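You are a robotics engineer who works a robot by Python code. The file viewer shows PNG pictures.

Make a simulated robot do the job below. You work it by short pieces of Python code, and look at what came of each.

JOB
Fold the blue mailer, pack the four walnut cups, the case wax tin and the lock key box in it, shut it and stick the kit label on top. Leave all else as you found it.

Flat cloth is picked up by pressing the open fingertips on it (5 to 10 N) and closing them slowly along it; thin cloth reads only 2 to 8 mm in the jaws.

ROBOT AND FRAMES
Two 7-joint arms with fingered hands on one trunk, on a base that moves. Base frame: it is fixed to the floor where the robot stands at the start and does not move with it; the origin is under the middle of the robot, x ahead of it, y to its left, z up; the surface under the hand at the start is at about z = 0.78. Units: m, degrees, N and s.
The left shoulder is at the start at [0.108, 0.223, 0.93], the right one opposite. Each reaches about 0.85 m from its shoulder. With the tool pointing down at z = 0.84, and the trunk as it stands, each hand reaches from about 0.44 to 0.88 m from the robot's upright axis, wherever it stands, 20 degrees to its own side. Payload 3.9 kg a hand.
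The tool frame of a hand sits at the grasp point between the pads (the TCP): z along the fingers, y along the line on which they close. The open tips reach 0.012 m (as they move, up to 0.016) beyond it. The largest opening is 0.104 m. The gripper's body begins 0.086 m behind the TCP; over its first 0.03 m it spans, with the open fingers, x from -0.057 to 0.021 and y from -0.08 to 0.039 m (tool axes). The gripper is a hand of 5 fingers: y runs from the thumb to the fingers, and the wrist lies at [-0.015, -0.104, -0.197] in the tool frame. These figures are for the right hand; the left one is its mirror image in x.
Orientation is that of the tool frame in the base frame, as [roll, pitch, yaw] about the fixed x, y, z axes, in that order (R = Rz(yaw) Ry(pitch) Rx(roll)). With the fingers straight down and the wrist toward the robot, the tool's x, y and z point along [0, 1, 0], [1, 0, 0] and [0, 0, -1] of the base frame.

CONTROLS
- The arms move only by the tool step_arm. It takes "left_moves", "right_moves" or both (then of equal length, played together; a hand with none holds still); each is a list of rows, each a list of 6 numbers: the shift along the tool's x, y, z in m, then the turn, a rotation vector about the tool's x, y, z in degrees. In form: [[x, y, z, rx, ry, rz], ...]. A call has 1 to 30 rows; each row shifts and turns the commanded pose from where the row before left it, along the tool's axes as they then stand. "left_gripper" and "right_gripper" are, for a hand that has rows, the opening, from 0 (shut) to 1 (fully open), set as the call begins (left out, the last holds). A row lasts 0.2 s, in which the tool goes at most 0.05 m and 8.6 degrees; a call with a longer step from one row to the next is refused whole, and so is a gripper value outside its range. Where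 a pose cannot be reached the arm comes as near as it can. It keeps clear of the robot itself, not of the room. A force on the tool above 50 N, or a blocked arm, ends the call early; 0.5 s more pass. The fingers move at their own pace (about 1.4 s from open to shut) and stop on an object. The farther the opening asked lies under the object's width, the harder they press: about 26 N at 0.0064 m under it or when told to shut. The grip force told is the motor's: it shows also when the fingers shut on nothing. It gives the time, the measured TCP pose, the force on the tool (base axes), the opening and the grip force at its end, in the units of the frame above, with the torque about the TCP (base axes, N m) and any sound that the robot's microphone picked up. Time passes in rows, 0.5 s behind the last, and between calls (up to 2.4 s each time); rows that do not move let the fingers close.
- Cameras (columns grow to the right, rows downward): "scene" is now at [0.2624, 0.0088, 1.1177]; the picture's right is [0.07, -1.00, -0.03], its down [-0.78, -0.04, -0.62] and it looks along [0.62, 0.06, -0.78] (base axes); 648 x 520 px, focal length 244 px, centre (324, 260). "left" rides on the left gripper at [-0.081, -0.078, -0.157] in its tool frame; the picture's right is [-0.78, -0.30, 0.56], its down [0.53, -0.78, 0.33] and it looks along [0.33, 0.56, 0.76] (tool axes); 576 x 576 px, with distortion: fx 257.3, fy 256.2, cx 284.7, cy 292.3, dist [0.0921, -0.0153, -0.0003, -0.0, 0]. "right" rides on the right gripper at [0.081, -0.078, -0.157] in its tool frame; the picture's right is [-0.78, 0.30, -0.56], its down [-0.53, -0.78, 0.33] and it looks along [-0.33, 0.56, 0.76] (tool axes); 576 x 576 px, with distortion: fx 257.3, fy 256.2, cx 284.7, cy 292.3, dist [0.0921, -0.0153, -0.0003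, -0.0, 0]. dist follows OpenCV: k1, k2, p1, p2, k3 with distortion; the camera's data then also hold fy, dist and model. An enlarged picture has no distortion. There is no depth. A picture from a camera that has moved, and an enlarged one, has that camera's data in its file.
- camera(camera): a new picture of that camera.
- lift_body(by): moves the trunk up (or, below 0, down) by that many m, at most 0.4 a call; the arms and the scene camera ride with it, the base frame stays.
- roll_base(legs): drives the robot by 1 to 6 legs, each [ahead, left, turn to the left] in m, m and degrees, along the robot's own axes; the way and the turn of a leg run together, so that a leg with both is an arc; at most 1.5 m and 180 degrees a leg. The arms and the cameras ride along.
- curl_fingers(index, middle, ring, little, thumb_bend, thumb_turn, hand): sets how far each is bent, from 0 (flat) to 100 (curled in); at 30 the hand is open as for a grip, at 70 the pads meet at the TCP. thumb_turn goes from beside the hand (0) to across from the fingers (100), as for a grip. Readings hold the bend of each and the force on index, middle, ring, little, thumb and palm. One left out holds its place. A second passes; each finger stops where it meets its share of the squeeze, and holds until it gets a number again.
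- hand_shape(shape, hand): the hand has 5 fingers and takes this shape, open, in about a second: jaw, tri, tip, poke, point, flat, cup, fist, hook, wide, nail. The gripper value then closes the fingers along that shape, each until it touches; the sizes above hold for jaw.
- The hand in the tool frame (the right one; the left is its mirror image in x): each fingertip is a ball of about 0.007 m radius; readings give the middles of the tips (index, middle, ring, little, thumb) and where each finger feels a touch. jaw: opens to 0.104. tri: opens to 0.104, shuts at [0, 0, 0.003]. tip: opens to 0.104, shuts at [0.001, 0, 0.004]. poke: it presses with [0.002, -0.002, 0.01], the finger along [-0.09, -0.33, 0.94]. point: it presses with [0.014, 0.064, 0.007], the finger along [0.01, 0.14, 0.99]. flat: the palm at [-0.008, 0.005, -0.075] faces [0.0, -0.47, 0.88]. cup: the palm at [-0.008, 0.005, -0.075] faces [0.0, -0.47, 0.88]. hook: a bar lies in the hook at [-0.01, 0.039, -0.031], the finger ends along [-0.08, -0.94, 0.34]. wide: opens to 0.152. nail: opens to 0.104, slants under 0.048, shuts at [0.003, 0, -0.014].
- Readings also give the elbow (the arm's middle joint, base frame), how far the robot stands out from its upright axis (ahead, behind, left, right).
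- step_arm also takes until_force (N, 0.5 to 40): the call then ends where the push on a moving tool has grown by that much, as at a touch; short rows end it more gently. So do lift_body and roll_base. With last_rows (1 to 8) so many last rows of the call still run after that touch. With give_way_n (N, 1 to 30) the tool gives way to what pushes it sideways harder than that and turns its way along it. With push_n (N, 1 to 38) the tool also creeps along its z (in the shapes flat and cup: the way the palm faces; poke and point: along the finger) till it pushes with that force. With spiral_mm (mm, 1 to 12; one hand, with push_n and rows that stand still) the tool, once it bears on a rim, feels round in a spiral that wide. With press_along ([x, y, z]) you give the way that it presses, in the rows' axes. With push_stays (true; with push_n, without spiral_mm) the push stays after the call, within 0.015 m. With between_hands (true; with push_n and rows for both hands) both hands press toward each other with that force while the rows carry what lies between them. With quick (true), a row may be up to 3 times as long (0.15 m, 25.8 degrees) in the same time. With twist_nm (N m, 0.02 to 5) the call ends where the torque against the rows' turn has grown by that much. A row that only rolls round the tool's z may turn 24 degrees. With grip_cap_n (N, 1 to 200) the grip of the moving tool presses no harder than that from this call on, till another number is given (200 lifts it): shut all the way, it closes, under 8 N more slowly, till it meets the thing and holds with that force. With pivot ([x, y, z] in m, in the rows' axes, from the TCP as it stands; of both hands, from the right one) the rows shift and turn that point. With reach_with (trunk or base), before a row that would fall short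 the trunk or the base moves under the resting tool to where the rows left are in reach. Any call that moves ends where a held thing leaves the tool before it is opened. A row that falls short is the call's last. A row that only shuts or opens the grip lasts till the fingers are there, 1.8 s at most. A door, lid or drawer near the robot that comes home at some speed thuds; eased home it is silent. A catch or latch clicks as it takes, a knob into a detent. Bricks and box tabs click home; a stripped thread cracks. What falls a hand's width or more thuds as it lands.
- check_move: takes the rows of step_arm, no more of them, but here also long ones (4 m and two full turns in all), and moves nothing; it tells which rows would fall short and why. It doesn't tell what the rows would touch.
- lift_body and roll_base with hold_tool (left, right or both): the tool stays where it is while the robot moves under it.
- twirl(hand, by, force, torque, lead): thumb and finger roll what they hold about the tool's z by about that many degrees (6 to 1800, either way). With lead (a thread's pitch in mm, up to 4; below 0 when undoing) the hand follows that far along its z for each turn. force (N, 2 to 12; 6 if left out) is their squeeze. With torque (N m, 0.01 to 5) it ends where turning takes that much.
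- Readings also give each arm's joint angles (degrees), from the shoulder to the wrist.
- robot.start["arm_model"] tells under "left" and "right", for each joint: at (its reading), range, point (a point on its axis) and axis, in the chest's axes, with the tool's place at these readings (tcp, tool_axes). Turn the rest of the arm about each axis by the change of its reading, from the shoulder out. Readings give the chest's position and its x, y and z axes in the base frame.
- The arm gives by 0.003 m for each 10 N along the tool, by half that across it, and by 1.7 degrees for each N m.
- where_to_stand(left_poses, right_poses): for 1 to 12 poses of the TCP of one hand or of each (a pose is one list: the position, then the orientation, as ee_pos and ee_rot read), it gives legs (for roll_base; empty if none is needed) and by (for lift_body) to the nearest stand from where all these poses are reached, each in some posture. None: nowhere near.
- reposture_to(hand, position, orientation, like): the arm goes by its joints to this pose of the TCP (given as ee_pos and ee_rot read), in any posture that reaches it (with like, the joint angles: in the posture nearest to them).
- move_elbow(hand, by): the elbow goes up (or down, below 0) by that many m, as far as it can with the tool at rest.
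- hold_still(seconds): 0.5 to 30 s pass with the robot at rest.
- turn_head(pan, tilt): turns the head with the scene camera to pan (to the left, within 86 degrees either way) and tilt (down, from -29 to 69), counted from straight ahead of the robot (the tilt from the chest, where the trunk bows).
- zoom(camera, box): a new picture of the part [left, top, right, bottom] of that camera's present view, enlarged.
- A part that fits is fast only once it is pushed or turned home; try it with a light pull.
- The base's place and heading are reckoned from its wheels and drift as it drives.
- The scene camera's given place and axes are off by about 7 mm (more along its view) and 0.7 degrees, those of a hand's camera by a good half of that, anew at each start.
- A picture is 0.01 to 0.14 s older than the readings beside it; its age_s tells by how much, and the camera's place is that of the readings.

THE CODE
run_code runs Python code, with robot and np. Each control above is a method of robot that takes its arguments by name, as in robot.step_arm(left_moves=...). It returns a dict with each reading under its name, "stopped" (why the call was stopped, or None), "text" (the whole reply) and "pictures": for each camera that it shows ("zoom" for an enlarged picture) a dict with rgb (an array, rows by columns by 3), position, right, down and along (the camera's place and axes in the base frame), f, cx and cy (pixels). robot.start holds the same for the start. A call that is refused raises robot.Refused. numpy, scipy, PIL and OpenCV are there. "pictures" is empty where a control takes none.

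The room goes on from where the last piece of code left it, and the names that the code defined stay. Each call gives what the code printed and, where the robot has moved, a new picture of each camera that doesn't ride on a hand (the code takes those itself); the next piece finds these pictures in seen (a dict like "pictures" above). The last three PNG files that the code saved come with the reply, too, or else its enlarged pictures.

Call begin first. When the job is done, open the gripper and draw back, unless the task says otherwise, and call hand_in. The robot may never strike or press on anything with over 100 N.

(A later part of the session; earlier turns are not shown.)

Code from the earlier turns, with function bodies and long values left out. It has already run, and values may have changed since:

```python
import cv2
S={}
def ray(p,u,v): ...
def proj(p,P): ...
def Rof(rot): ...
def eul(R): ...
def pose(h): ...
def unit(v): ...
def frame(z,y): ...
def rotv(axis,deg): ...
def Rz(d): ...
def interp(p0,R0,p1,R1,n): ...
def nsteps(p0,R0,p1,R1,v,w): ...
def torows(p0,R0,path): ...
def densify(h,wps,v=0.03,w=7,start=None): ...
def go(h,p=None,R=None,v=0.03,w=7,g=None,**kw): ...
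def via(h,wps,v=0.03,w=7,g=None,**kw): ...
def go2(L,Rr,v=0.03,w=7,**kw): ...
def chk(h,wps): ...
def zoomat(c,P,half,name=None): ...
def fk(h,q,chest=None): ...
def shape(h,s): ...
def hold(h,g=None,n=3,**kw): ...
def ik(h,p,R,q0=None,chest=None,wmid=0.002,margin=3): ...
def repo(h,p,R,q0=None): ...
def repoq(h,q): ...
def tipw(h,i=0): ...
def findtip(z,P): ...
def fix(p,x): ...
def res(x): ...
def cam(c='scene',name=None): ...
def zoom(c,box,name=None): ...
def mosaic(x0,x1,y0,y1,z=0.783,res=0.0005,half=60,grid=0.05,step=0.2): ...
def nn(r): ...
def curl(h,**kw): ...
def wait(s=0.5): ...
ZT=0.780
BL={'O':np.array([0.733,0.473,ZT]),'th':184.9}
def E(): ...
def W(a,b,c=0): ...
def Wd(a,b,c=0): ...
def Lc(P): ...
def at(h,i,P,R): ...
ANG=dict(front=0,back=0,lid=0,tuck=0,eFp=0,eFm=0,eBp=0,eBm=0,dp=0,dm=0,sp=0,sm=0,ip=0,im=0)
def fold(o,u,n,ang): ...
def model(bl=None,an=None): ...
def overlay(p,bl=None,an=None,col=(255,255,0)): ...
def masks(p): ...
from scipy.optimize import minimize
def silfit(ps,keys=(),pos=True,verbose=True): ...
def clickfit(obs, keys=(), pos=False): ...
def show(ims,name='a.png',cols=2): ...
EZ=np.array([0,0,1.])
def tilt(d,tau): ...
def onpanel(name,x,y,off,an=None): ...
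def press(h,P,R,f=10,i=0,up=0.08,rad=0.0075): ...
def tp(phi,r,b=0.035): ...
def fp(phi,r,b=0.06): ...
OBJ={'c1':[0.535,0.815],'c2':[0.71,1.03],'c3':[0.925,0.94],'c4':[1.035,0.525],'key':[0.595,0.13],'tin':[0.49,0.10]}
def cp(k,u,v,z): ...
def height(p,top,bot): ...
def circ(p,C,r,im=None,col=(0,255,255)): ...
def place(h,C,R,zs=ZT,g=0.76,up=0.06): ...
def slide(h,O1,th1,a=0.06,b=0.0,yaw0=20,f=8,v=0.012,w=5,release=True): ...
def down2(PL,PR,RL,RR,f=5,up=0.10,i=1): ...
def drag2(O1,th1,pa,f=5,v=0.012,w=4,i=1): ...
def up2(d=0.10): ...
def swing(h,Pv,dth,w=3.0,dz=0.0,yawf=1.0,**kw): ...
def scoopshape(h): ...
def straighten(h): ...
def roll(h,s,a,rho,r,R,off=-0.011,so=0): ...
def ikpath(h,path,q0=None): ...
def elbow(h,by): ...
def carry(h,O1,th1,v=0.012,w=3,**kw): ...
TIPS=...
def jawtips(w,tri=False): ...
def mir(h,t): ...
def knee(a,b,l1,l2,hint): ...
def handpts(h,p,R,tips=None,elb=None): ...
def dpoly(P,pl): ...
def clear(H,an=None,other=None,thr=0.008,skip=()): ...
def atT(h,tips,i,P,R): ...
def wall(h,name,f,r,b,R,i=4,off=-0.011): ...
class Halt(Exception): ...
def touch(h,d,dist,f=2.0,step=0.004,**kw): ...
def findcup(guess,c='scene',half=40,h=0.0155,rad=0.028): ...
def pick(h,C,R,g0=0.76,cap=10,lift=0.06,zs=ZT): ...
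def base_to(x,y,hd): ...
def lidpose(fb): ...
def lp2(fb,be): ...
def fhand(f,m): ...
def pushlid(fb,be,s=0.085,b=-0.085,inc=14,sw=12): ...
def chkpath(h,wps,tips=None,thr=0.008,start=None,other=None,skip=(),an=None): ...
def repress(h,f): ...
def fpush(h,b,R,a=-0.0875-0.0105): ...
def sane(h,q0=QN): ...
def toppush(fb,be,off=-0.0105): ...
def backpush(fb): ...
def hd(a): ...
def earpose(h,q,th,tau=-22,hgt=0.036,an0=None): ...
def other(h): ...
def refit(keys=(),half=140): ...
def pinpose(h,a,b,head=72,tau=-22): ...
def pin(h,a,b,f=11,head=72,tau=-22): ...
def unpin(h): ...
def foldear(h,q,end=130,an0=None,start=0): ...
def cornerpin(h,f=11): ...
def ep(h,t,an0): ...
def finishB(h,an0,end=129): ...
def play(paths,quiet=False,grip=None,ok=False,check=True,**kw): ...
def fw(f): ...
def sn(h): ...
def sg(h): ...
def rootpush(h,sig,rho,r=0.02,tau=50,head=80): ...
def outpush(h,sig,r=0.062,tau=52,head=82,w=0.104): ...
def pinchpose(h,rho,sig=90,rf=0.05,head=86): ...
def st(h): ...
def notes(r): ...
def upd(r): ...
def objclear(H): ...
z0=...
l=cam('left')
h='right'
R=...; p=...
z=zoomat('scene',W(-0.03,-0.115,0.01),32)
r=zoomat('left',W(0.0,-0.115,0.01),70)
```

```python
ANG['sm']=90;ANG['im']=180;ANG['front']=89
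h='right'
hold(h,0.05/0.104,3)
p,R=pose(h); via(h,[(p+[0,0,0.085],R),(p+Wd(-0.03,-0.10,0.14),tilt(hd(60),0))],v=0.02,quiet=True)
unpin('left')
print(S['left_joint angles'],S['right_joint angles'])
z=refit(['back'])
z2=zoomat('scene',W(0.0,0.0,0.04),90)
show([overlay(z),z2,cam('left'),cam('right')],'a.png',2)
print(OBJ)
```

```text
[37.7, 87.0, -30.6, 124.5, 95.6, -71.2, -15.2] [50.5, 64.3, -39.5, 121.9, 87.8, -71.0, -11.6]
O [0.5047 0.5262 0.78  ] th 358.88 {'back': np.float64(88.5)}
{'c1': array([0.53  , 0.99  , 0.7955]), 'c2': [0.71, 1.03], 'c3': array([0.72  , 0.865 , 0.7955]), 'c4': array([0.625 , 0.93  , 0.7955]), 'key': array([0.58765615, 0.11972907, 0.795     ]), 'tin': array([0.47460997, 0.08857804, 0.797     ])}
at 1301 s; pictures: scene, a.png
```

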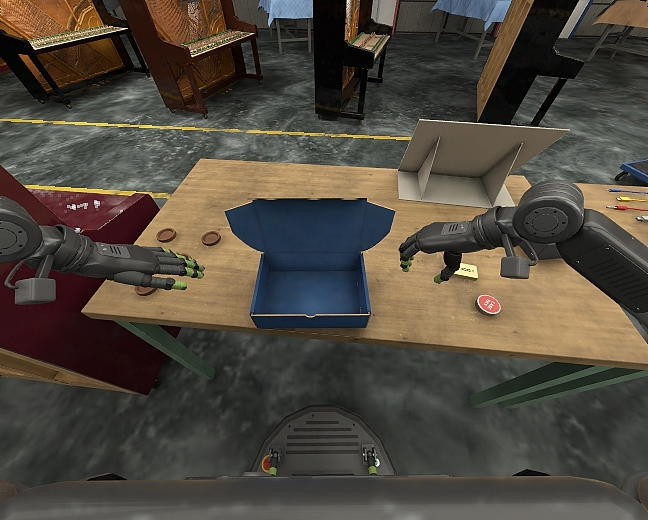

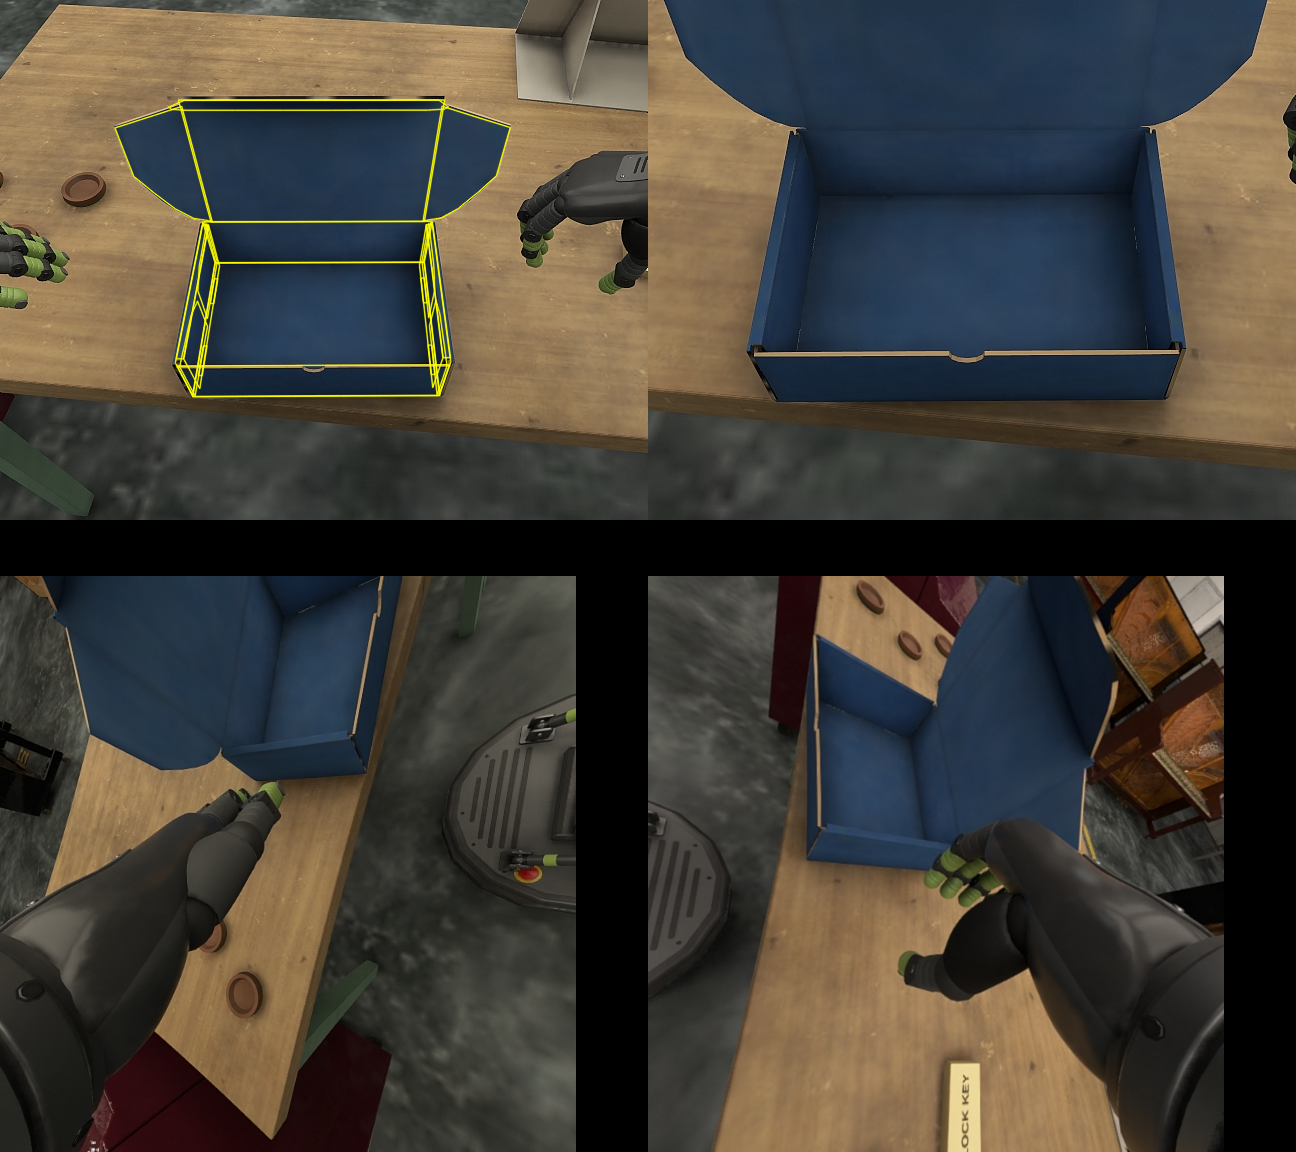

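```python
h='right'; sane('left')
R=tilt(hd(88),-3); P=W(-0.008,-0.128,0.052)
wp=[(P+[0,0,0.06],R),(P,R)]
print(chkpath(h,wp,thr=0.006), [robot.check_move(right_moves=torows(*pose(h),[(P+Wd(0.06,0,0),R)]))['text'][:80]])
via(h,wp[:1],quiet=True,g=0.4); via(h,wp[1:],v=0.012,until_force=5,quiet=True)
hold(h,0.0,7,grip_cap_n=15); st(h)
p,R=pose(h); go(h,p+Wd(0.06,0,0.0015),R,v=0.006,until_force=8); st(h)
p,R=pose(h); go(h,p+[0,0,-0.0015],R,quiet=True)
hold(h,0.4,6)
p,R=pose(h); via(h,[(p+[0,0,0.06],R),(p+Wd(-0.06,-0.14,0.10),tilt(hd(55),0))],v=0.02,quiet=True)
BL['O']=BL['O']+Wd(0.058,0,0)
z=refit(['back'])
show([overlay(z)],'a.png',1)
```

```text
left [37.7, 87.0, -30.6, 124.5, 95.6, -71.2, -15.2]
ik [ 55.  88. -48. 124.  96. -70. -16.] 0.0 0.0
left [0.4153, 0.8408, 0.936] [-166.8, -0.4, 38.4] [36.1, 87.2, -30.9, 124.3, 95.0, -70.0, -15.6] None
{} ['every row is in reach\nright fingertips at the last pose, as now bent (base frame']
 thumb [-0.0088 -0.1394  0.049 ] idx [-0.014  -0.1207  0.0469] mid [ 0.0024 -0.1206  0.0471] w 0.0036 [7.8, 4.2, 1.2, 0.5, 14.0, 0.1] [0.0, 0.0, -0.2] other [0.7, 0.2, 0.7]
right t=1313.0 pos=[0.5534, 0.4, 0.8348] err=[0.2 1.3 2.1]mm 0.0deg F=[-1.1, -0.5, 0.4] w=0.0031 ff=[7.3, 4.1, 1.3, 0.4, 13.3, 0.0] touch=[[0.0047, 0.0012, 0.0039], [-0.0106, 0.0013, 0.0034], [-0.0272, 0.0002, 0.0007], [-0.0422, -0.0002, -0.0117], [-0.0004, -0.0089, 0.0026]]
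 thumb [ 0.0503 -0.1382  0.0526] idx [ 0.0462 -0.1195  0.0505] mid [ 0.0626 -0.1193  0.0507] w 0.0031 [7.3, 4.1, 1.3, 0.4, 13.3, 0.0] [-1.1, -0.5, 0.4] other [-0.5, 0.8, -0.4]
O [0.5736 0.5231 0.78  ] th 355.55 {'back': np.float64(86.8)}
at 1319 s; pictures: scene, a.png
```

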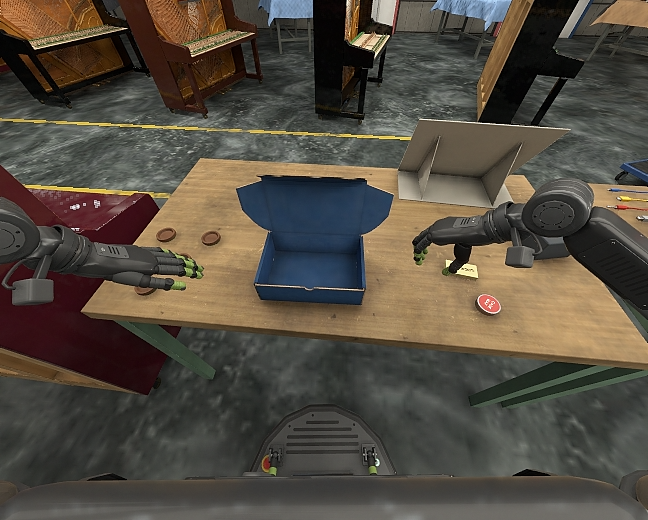

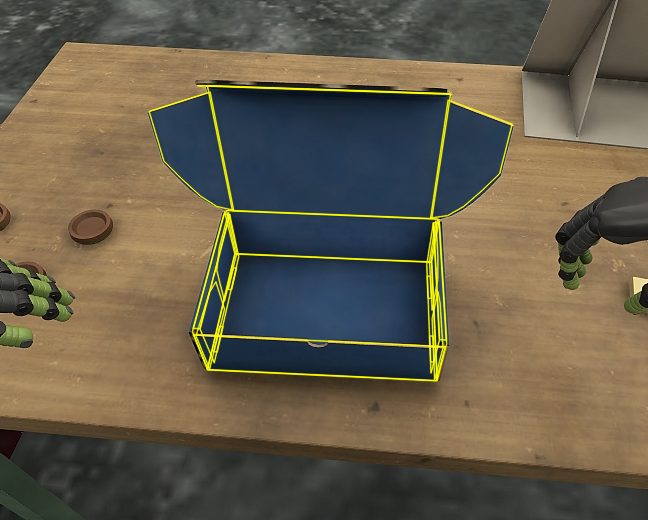

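```python
ANG['back']=88
def dcyl(P,c,rad,top): 
    d=np.hypot(P[:,0]-c[0],P[:,1]-c[1])-rad; dz=P[:,2]-top
    return np.where((d<0)&(dz<0),np.maximum(d,dz),np.hypot(np.maximum(d,0),np.maximum(dz,0)))
def dbox(P,c,ang,L,Wd_,top):
    u=hd(ang); v=np.cross(EZ,u); q=P-np.array([c[0],c[1],0]); d=np.hypot(np.maximum(abs(q@u)-L/2,0),np.maximum(abs(q@v)-Wd_/2,0)); dz=P[:,2]-top
    return np.hypot(d,np.maximum(dz,0))
def itemclear(H,items):
    m=1
    for it in items:
        c=W(it[1],it[2],0)
        d=dbox(H[0],c,it[3],0.085,0.045,ZT+0.016) if it[0]=='key' else dcyl(H[0],c,0.0295 if it[0]=='tin' else 0.028,ZT+0.0185)
        m=min(m,(d-H[1]).min())
    return m
def evalplace(h,a,b,head,w,items,an=None,tau=0):
    R=tilt(hd(head),tau); p=W(a,b,0); p[2]=ZT+0.017
    H=handpts(h,p,R,mir(h,jawtips(w,True)))
    c={k:v for k,v in clear(H,an,None,0.03).items() if not(k.endswith('bottom') or k.endswith('table'))}
    k=min(c,key=c.get) if c else None
    return (c[k] if c else 30),k,round(itemclear(H,items)*1000) if items else 99
plan=[('cup',0.036,0.068,'left'),('cup',0.036,0.004,'left'),('cup',-0.04,0.068,'left'),('cup',-0.04,0.004,'left'),('tin',0.036,-0.068,'right')]
for an in (None,{'dp':90,'dm':90}):
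    print(an)
    for it in plan:
        h=it[3]; s=1 if h=='left' else -1
        res=[(hh,)+evalplace(h,it[1],it[2],-s*hh,0.066,[],an) for hh in (-20,0,20,40,60,80,100)]
        print(it,[(r[0],r[1],r[2]) for r in res])
```

```text
None
('cup', 0.036, 0.068, 'left') [(-20, -2, 'f1p/back'), (0, -5, 'f1p/back'), (20, -1, 'f1p/back'), (40, -4, 'palm/lid'), (60, -7, 'palm/lid'), (80, -10, 'th0/ip'), (100, -21, 'wrist/dp')]
('cup', 0.036, 0.004, 'left') [(-20, -2, 'f1p/back'), (0, -5, 'f1p/back'), (20, -1, 'f1p/back'), (40, -4, 'palm/lid'), (60, -7, 'palm/lid'), (80, -5, 'palm/lid'), (100, -21, 'wrist/lid')]
('cup', -0.04, 0.068, 'left') [(-20, -11, 'th0/front'), (0, -15, 'th0/front'), (20, -13, 'th0/front'), (40, -6, 'th0/front'), (60, -3, 'th0/ip'), (80, -10, 'th0/ip'), (100, -11, 'th0/ip')]
('cup', -0.04, 0.004, 'left') [(-20, -11, 'th0/front'), (0, -15, 'th0/front'), (20, -13, 'th0/front'), (40, -6, 'th0/front'), (60, 4, 'f3d/front'), (80, 3, 'f3d/front'), (100, 6, 'f3d/front')]
('tin', 0.036, -0.068, 'right') [(-20, -2, 'f1p/back'), (0, -8, 'f1p/back'), (20, -9, 'f1p/back'), (40, -4, 'palm/lid'), (60, -7, 'palm/lid'), (80, -10, 'th0/im'), (100, -21, 'wrist/dm')]
{'dp': 90, 'dm': 90}
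('cup', 0.036, 0.068, 'left') [(-20, -7, 'palm/dp'), (0, -5, 'f1p/back'), (20, -8, 'palm/dp'), (40, -18, 'palm/dp'), (60, -29, 'wrist/dp'), (80, -28, 'wrist/dp'), (100, -34, 'wrist/dp')]
('cup', 0.036, 0.004, 'left') [(-20, -2, 'f1p/back'), (0, -5, 'f1p/back'), (20, -1, 'f1p/back'), (40, -4, 'palm/lid'), (60, -13, 'wrist/dp'), (80, -36, 'wrist/dp'), (100, -31, 'wrist/dp')]
('cup', -0.04, 0.068, 'left') [(-20, -11, 'th0/front'), (0, -15, 'th0/front'), (20, -13, 'th0/front'), (40, -6, 'th0/front'), (60, -3, 'th0/ip'), (80, -10, 'th0/ip'), (100, -11, 'th0/ip')]
('cup', -0.04, 0.004, 'left') [(-20, -11, 'th0/front'), (0, -15, 'th0/front'), (20, -13, 'th0/front'), (40, -6, 'th0/front'), (60, 4, 'f3d/front'), (80, 3, 'f3d/front'), (100, -12, 'wrist/dp')]
('tin', 0.036, -0.068, 'right') [(-20, -7, 'palm/dm'), (0, -8, 'f1p/back'), (20, -9, 'f1p/back'), (40, -18, 'palm/dm'), (60, -29, 'wrist/dm'), (80, -28, 'wrist/dm'), (100, -34, 'wrist/dm')]
at 1319 s; pictures: none, as the robot has not moved
```

```python
h='left'
shape('left','tri'); hold('left',0.76,2)
go(h,W(-0.03,0.24,0.2),tilt(hd(-60),0),quiet=True)
ims=[]
for k,g in (('c2',(0.72,1.02)),('c3',(0.72,0.865))):
    C,o=findcup(g); OBJ[k]=C; ims.append(o); print(k,np.round(C,4))
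for pos in [(0.022,0.048),(-0.038,0.045),(0.022,-0.055),(-0.038,-0.055),(0.02,0)]:
    print(pos,[(hh,)+evalplace('left',*pos,-hh,0.066,[])[:2] for hh in (30,45,60,70,80,90)])
print(TIPS['poke'],S['left_joint angles'],S['left_fingertips'])
show(ims+[cam('left')],'a.png',3)
```

```text
c2 [0.7363 0.9955 0.7955]
c3 [0.7191 0.8477 0.7955]
(0.022, 0.048) [(30, 13, 'palm/lid'), (45, 8, 'palm/lid'), (60, 7, 'palm/lid'), (70, 7, 'palm/lid'), (80, 9, 'palm/lid'), (90, 9, 'th0/ip')]
(-0.038, 0.045) [(30, -8, 'th0/front'), (45, -1, 'th0/front'), (60, 6, 'f3d/front'), (70, 5, 'f3d/front'), (80, 5, 'f3d/front'), (90, 6, 'f3d/front')]
(0.022, -0.055) [(30, 13, 'palm/lid'), (45, 8, 'palm/lid'), (60, 7, 'palm/lid'), (70, 7, 'palm/lid'), (80, 9, 'palm/lid'), (90, 8, 'f1p/im')]
(-0.038, -0.055) [(30, -8, 'th0/front'), (45, -1, 'th0/front'), (60, 6, 'f3d/front'), (70, 5, 'f3d/front'), (80, 5, 'f3d/front'), (90, 6, 'f3d/front')]
(0.02, 0) [(30, 15, 'palm/lid'), (45, 10, 'palm/lid'), (60, 9, 'palm/lid'), (70, 9, 'palm/lid'), (80, 11, 'palm/lid'), (90, 13, 'wrist/lid')]
[[0.002, 0, 0.0035], [-0.0085, -0.004, -0.047], [-0.025, -0.0065, -0.055], [-0.037, -0.009, -0.062], [0.0056, -0.003, -0.041]] [58.5, 52.9, -32.5, 97.2, 90.7, -87.2, -29.8] [[-0.0082, 0.0469, 0.004], [0.0085, 0.0459, 0.0037], [0.0249, -0.0078, -0.055], [0.0376, -0.008, -0.0626], [0.0003, -0.0481, 0.0022]]
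at 1324 s; pictures: scene, a.png
```

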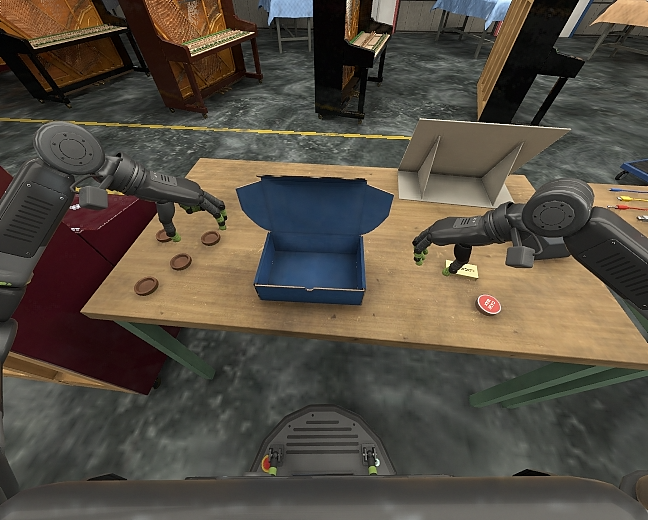

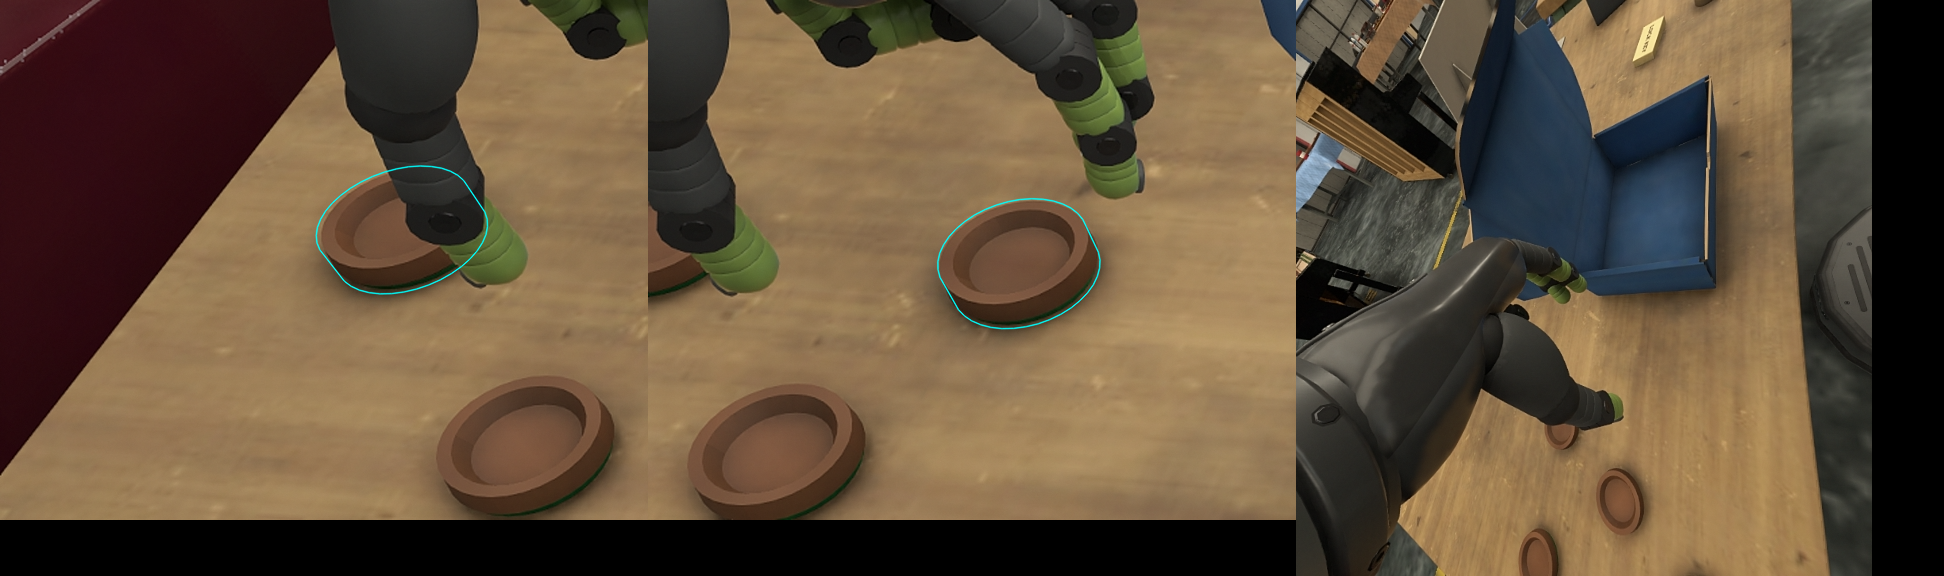

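```python
h='left'
Rp=tilt(hd(-30),0)
go(h,[0.66,0.85,0.90],Rp,quiet=True)
ims=[]
for c in ('left','scene'):
    C,o=findcup((0.719,0.848),c,half=70 if c=='left' else 40); ims.append(o); print(c,np.round(C,4))
def inpath(h,a,b,head,ae=-0.02):
    s=1 if h=='left' else -1; R=tilt(hd(head),0)
    def P(a_,b_,c): q=W(a_,b_,0); q[2]=ZT+c; return q
    ae=min(a,ae) if a<ae else ae
    return [(P(-0.04,s*0.2,0.125),R),(P(ae,b,0.125),R),(P(ae,b,0.07),R),(P(a,b,0.045),R),(P(a,b,0.025),R)]
for pos,hh in (((0.02,-0.052),-60),((-0.034,-0.052),-70),((0.02,0.045),-60),((-0.034,0.045),-70)):
    wp=inpath(h,*pos,hh); print(pos,chkpath(h,wp[1:],tips=mir(h,jawtips(0.066,True)),thr=0.012,start=wp[0]))
show(ims,'a.png',2)
```

```text
left [0.7218 0.8468 0.7955]
scene [0.719  0.8478 0.7955]
(0.02, -0.052) {'palm/lid': 9, 'f3p/lid': 12, 'f0d/bottom': 10, 'thd/bottom': 11, 'f1d/bottom': 10}
(-0.034, -0.052) {'f0d/bottom': 10, 'thd/bottom': 11, 'f1d/bottom': 10, 'f3d/front': 11}
(0.02, 0.045) {'palm/lid': 9, 'f3p/lid': 12, 'f0d/bottom': 10, 'thd/bottom': 11, 'f1d/bottom': 10}
(-0.034, 0.045) {'f0d/bottom': 10, 'thd/bottom': 11, 'f1d/bottom': 10, 'f3d/front': 11}
at 1325 s; pictures: scene, a.png
```

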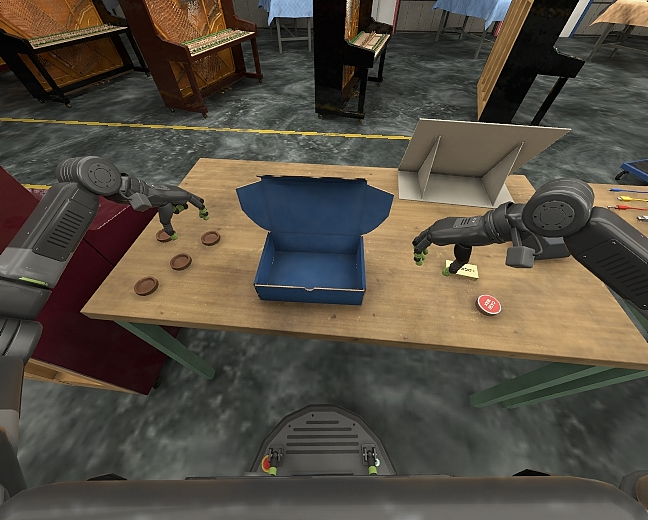

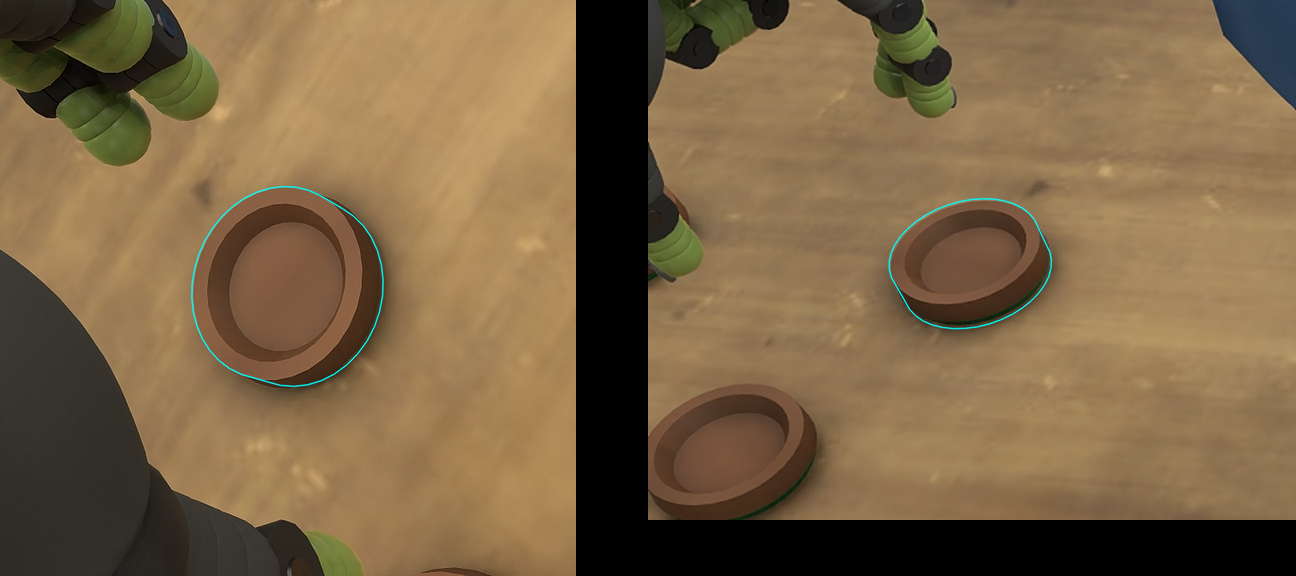

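```python
h='left'
def putin(h,a,b,head,g=0.64,ae=-0.02):
    wp=inpath(h,a,b,head,ae)
    p,R=pose(h); via(h,[(np.array([p[0],p[1],max(p[2],ZT+0.10)]),R)]+wp[:2],quiet=True,v=0.025)
    via(h,wp[2:],v=0.012,until_force=5,quiet=True)
    touch(h,[0,0,-1],0.016,2.0,0.002,quiet=True); print('down',np.round(Lc(pose(h)[0]),4),S[h+'_wrist_force'],S[h+'_grip_width'])
    hold(h,g,6)
    via(h,wp[3:0:-1],v=0.015,quiet=True,until_force=5)
    return wp
pick(h,[0.7205,0.8473],Rp)
wp=putin(h,0.02,-0.052,-60)
go(h,*wp[0],quiet=True)
z=zoomat('scene',W(0,0,0.03),70); show([z,cam('left')])
```

```text
left t=1330.5 pos=[0.72, 0.8472, 0.7921] err=[-0.2 -0.5  5.3]mm 0.1deg F=[0.8, 0.2, 0.7] w=0.0794 ff=[0.1, 1.0, 0.0, 0.1, 0.1, 0.1] touch=[None, [0.0103, 0.0472, 0.0131], None, None, None]
  NOTE: ["stopped in row 8 (left hand): the force on the tool changed by as much as was asked; the commanded pose now lies on the row's line, as far along as the tool got"]
grip [0.7215, 0.8451, 0.7927] 0.0455 [3.9, 5.8, 0.0, 0.1, 9.4, 0.0] [0.6, 0.0, -0.6]
left t=1335.7 pos=[0.72, 0.8453, 0.8544] err=[-1.5  0.2  1.7]mm 0.1deg F=[0.4, 0.7, 0.1] w=0.0456 ff=[4.1, 5.3, 0.0, 0.0, 9.3, 0.0] touch=[[-0.0073, 0.0215, 0.0034], [0.0078, 0.0256, 0.0034], None, None, [0.0012, -0.0293, 0.0017]]
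left t=1347.7 pos=[0.588, 0.4698, 0.7959] err=[-0.3 -1.6  7.1]mm 0.1deg F=[0.7, 0.7, -0.1] w=0.0463 ff=[4.3, 5.8, 0.1, 0.0, 9.4, 0.0] touch=[[-0.0066, 0.021, 0.0042], [0.007, 0.0258, 0.004], None, None, [0.0012, -0.0294, 0.0031]]
  NOTE: ["stopped in row 6 (left hand): the force on the tool changed by as much as was asked; the commanded pose now lies on the row's line, as far along as the tool got"]
down [ 0.0184 -0.052   0.0159] [0.7, 0.7, -0.1] 0.0463
at 1358 s; pictures: scene, a.png
```

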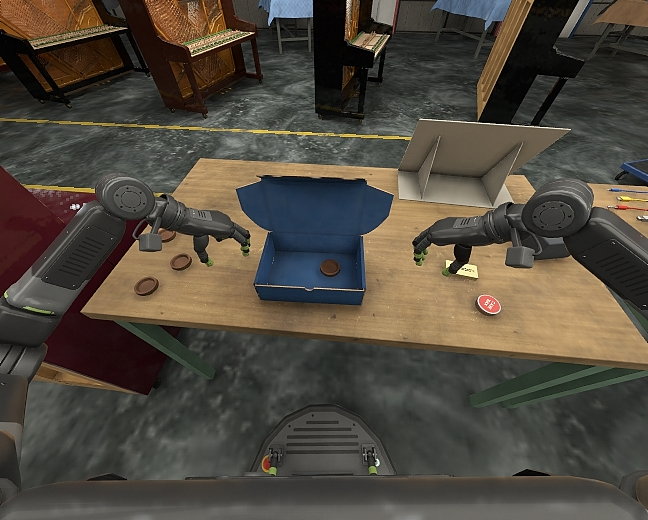

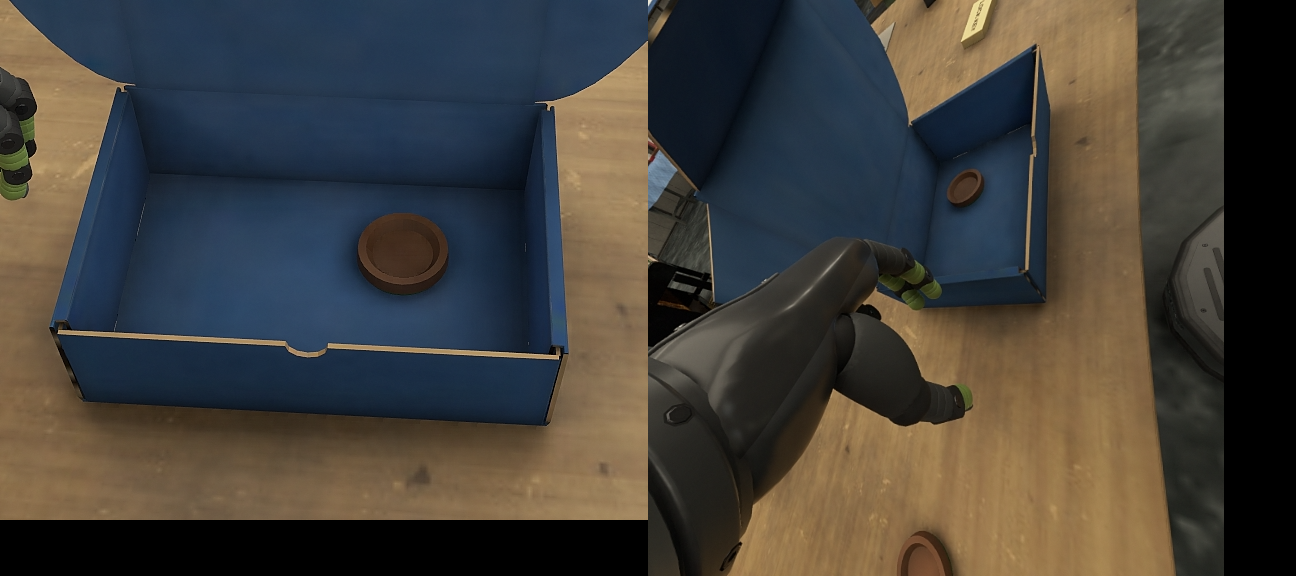

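```python
def findin(g,rad=0.027,ht=0.0155,c='scene',z=None):
    z=zoomat(c,W(g[0],g[1],0.01),40 if c=='scene' else 80) if z is None else z; im=z['rgb'].astype(float); r,gg,b=im[...,0],im[...,1],im[...,2]
    P,_=model(); fm=np.zeros(r.shape,np.uint8); 
    cv2.fillPoly(fm,[np.round(proj(z,P['front']+[0,0,0.004])*8).astype(np.int32)],255,cv2.LINE_AA,3)
    m=cv2.GaussianBlur((r>b*1.1).astype(np.float32),(0,0),1.5)-0.4; m[fm>0]=0
    t=np.linspace(0,2*np.pi,40); ring=rad*np.stack([np.cos(t),np.sin(t),0*t],1)
    def hull(x):
        C=W(g[0]+x[0]/1000,g[1]+x[1]/1000,0); C[2]=ZT+0.003; return cv2.convexHull(np.round(np.vstack([proj(z,C+ring+[0,0,0.002]),proj(z,C+ring+[0,0,ht])])*8).astype(np.int32))
    def cost(x):
        k=np.zeros(m.shape,np.uint8); cv2.fillPoly(k,[hull(x)],255,cv2.LINE_AA,3); return -(k/255.*m).sum()
    x=np.array(min(([i,j] for i in range(-10,11,5) for j in range(-10,11,5)),key=cost),float)
    x=minimize(cost,x,method='Nelder-Mead',options=dict(initial_simplex=np.vstack([x,x+3*np.eye(2)]),xatol=0.1,fatol=1)).x
    o=np.ascontiguousarray(z['rgb'].copy()); cv2.polylines(o,[hull(x)],True,(0,255,255),1,cv2.LINE_AA,3)
    return np.array(g)+x/1000,o
def pushplan(h,c0,c1,rad=0.027,items=(),verbose=True):
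    c0=np.array(c0);c1=np.array(c1); d=(c1-c0)/np.linalg.norm(c1-c0); s=1 if h=='left' else -1
    t0=c0-d*(rad+0.007+0.007); t1=c1-d*(rad+0.0065); tips=mir(h,TIPS['poke']); best=[]
    def P(t,c): q=W(t[0],t[1],0); q[2]=ZT+c; return q
    for hh in (0,20,40,60,80):
        for tau in (-10,0,10,20):
            R=tilt(hd(-s*hh),tau); wp=[(at0,R) for at0 in [P(t,c)-R@tips[0] for t,c in ((t0,0.04),(t0,0.0125),(t1,0.0125),(t1-d*0.005,0.04))]]
            m=30
            for k,(p,R_) in enumerate(wp):
                H=handpts(h,p,R,tips); c={k_:v for k_,v in clear(H,None,None,0.03).items() if not(k_.endswith('bottom') or k_.endswith('table'))}
                m=min([m]+list(c.values()))
                if items: m=min(m,itemclear(H,items)*1000+8)
            best.append((round(m),hh,tau,wp))
    best.sort(key=lambda b:(-min(b[0],20),abs(b[1]-45)+abs(b[2])))
    if verbose: print([(b[0],b[1],b[2]) for b in best[:6]])
    return best[0][3]
c,o=findin((0.022,-0.05)); print(c)
wpp=pushplan('right',c,(0.052,-0.078))
print([np.round(Lc(p),3) for p,R in wpp])
show([o])
```

```text
[ 0.02135439 -0.04697934]
[(14, 40, 10), (14, 0, 0), (14, 0, 10), (13, 20, 10), (11, 20, 0), (9, 20, 20)]
[array([-0.007, -0.02 ,  0.043]), array([-0.007, -0.02 ,  0.016]), array([ 0.029, -0.056,  0.016]), array([ 0.026, -0.053,  0.043])]
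at 1358 s; pictures: a.png
```

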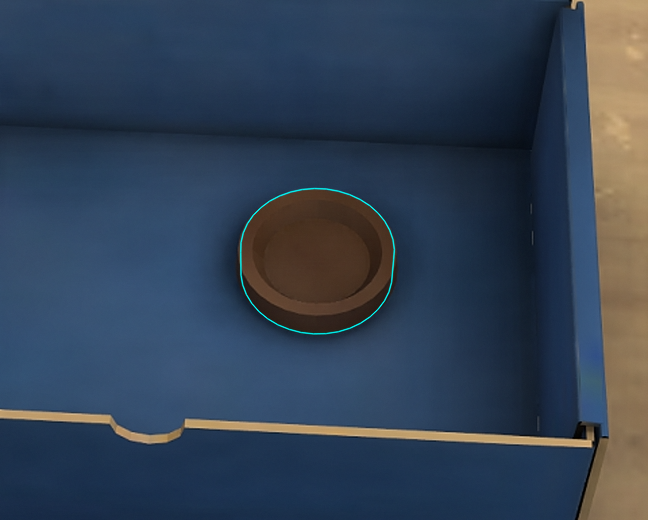

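```python
def dopush(h,wp,out=True):
    s=1 if h=='left' else -1; p0,R=wp[0]; L=Lc(p0); a_e=min(L[0],-0.015)
    def P(a,b,c): q=W(a,b,0); q[2]=ZT+c; return q
    pre=[(P(-0.04,s*0.2,0.13),R),(P(a_e,L[1],0.12),R),(P(a_e,L[1],0.075),R)]
    if abs(Lc(pose(h)[0])[1])<0.11: pre=[]
    c=chkpath(h,pre+wp,tips=mir(h,TIPS['poke']),thr=0.005,skip=[('f0d','bottom'),('f0d','table')]); print('clear',c)
    if c and min(c.values())<0: raise Halt('path')
    if pre: via(h,pre,quiet=True,v=0.03)
    via(h,wp[:1],v=0.015,quiet=True,until_force=5); via(h,wp[1:2],v=0.008,quiet=True,until_force=5); via(h,wp[2:3],v=0.006,until_force=5,quiet=True); print(np.round(Lc(tipw(h,0)),4))
    via(h,wp[3:],v=0.012,quiet=True)
    if out:
        L=Lc(pose(h)[0]); a_e=min(L[0],-0.015); via(h,[(P(a_e,L[1],0.075),R),(P(a_e,L[1],0.12),R),(P(-0.04,s*0.22,0.13),R)],quiet=True)
shape('right','poke')
dopush('right',wpp)
c1,o=findin((0.052,-0.078)); print(c1)
z=zoomat('scene',W(0,0,0.03),70); show([overlay(z),o])
```

```text
clear {}
[ 0.0266 -0.0552  0.011 ]
[ 0.05249865 -0.07413565]
at 1373 s; pictures: scene, a.png
```

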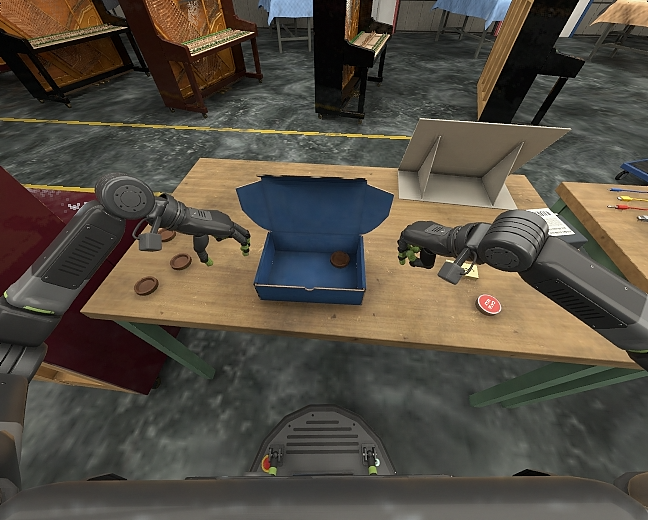

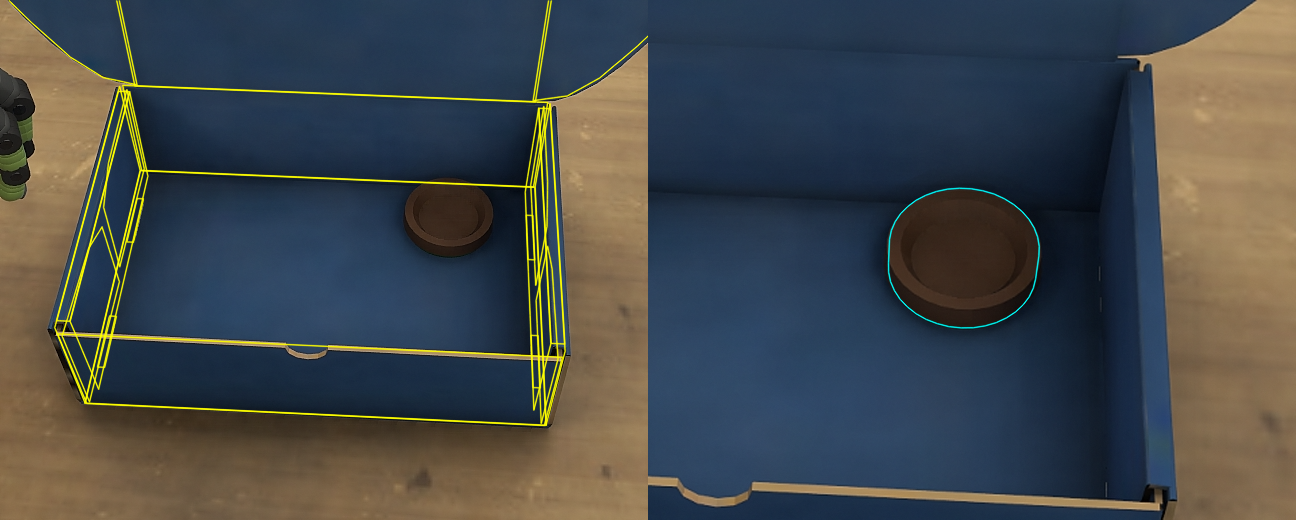

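```python
h='left'
def getcup(g,head=-30):
    Rp=tilt(hd(head),0); d=hd(head)
    p,R=pose('left'); via('left',[(np.array([g[0],g[1],0.90])-0.05*d,Rp)],quiet=True,g=0.76)
    C,o=findcup(g,'left',half=70); print('cup',np.round(C,4))
    if np.hypot(C[0]-g[0],C[1]-g[1])>0.02: show([o]); raise Halt('cup off')
    pick('left',C[:2]-[0.001,0],Rp); return o
C,o0=findcup((0.625,0.915)); print(C)
o=getcup(C[:2])
wp=putin(h,-0.033,-0.055,-70)
l=cam('left'); c2,o2=findin((-0.033,-0.051),c='left'); print(c2)
go(h,*wp[0],quiet=True)
c2s,o3=findin((-0.033,-0.051)); print(c2s)
show([o0,o,o2,o3])
```

```text
[0.62558294 0.91006559 0.7955    ]
cup [0.6273 0.9094 0.7955]
left t=1381.3 pos=[0.6273, 0.911, 0.792] err=[ 1.   2.  10.5]mm 0.1deg F=[0.2, -0.4, 0.6] w=0.0789 ff=[0.1, 0.9, 0.0, 0.0, 0.1, 0.0] touch=[None, [0.0117, 0.0477, 0.0119], None, None, None]
  NOTE: ["stopped in row 5 (left hand): the force on the tool changed by as much as was asked; the commanded pose now lies on the row's line, as far along as the tool got"]
grip [0.6256, 0.9086, 0.7935] 0.0458 [3.8, 5.1, 0.0, 0.0, 9.2, 0.0] [-0.5, -0.7, -0.7]
left t=1385.8 pos=[0.6246, 0.9082, 0.8398] err=[ -1.   -0.4 -13.7]mm 0.0deg F=[0.8, 0.1, -0.7] w=0.0206 ff=[0.0, 0.0, 0.1, 0.0, 0.1, 0.1] touch=None
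  NOTE: ['stopped in row 5 (left hand): the held thing left the tool; the commanded pose is now the measured one']
Traceback (most recent call last):
  File "code55", line 10, in pick
    go(h,p+[0,0,lift],v=0.012)
    ~~^^^^^^^^^^^^^^^^^^^^^^^^
  File "code7", line 48, in go
    return play({h:densify(h,[(p,R)],v,w)},grip=None if g is None else {h:g},**kw)
  File "code97", line 9, in play
    return _p3(paths,quiet=quiet,grip=grip,ok=ok,**kw)
  File "code50", line 11, in play
    if bad: raise Halt(str(r['stopped']))
            ^^^^^^^^^^^^^^^^^^^^^^^^^^^^^
Halt: stopped in row 5 (left hand): the held thing left the tool; the commanded pose is now the measured one
at 1386 s; pictures: scene, 1280_zoom.png, 1284_zoom.png
```

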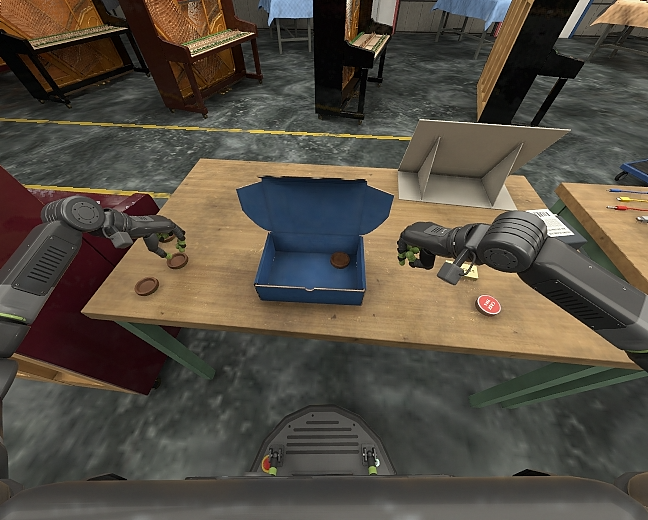

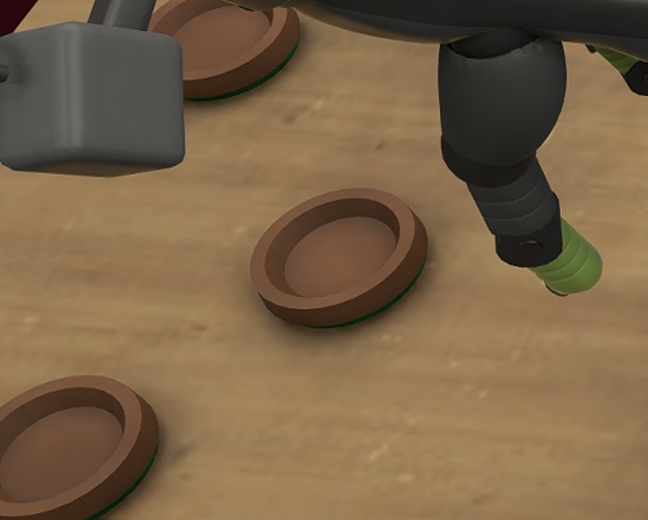

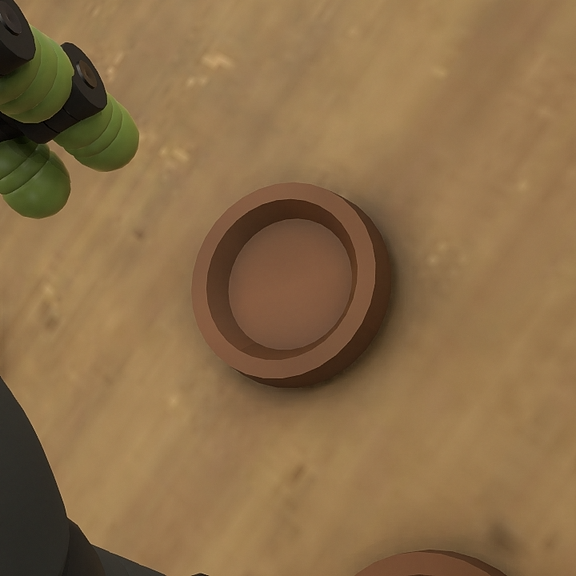

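```python
h='left'
p,R=pose(h); go(h,p+[0,0,0.03],R,g=0.76,quiet=True)
go(h,np.array([0.627,0.915,0.89])-0.05*hd(-30),R,quiet=True)
C,o=findcup((0.627,0.915),'left',half=70); print(C)
C2,o2=findcup((0.627,0.915)); print(C2)
z=zoomat('left',[0.53,0.975,0.788],50)
show([o,o2,z],cols=3); print(S['left_fingertips'])
```

```text
[0.63228742 0.92136283 0.7955    ]
[0.63145577 0.92287027 0.7955    ]
[[-0.009, 0.0472, 0.0039], [0.0087, 0.0467, 0.0043], [0.0253, -0.0077, -0.054], [0.0356, -0.0078, -0.0618], [0.0007, -0.0467, 0.0025]]
at 1388 s; pictures: scene, a.png
```

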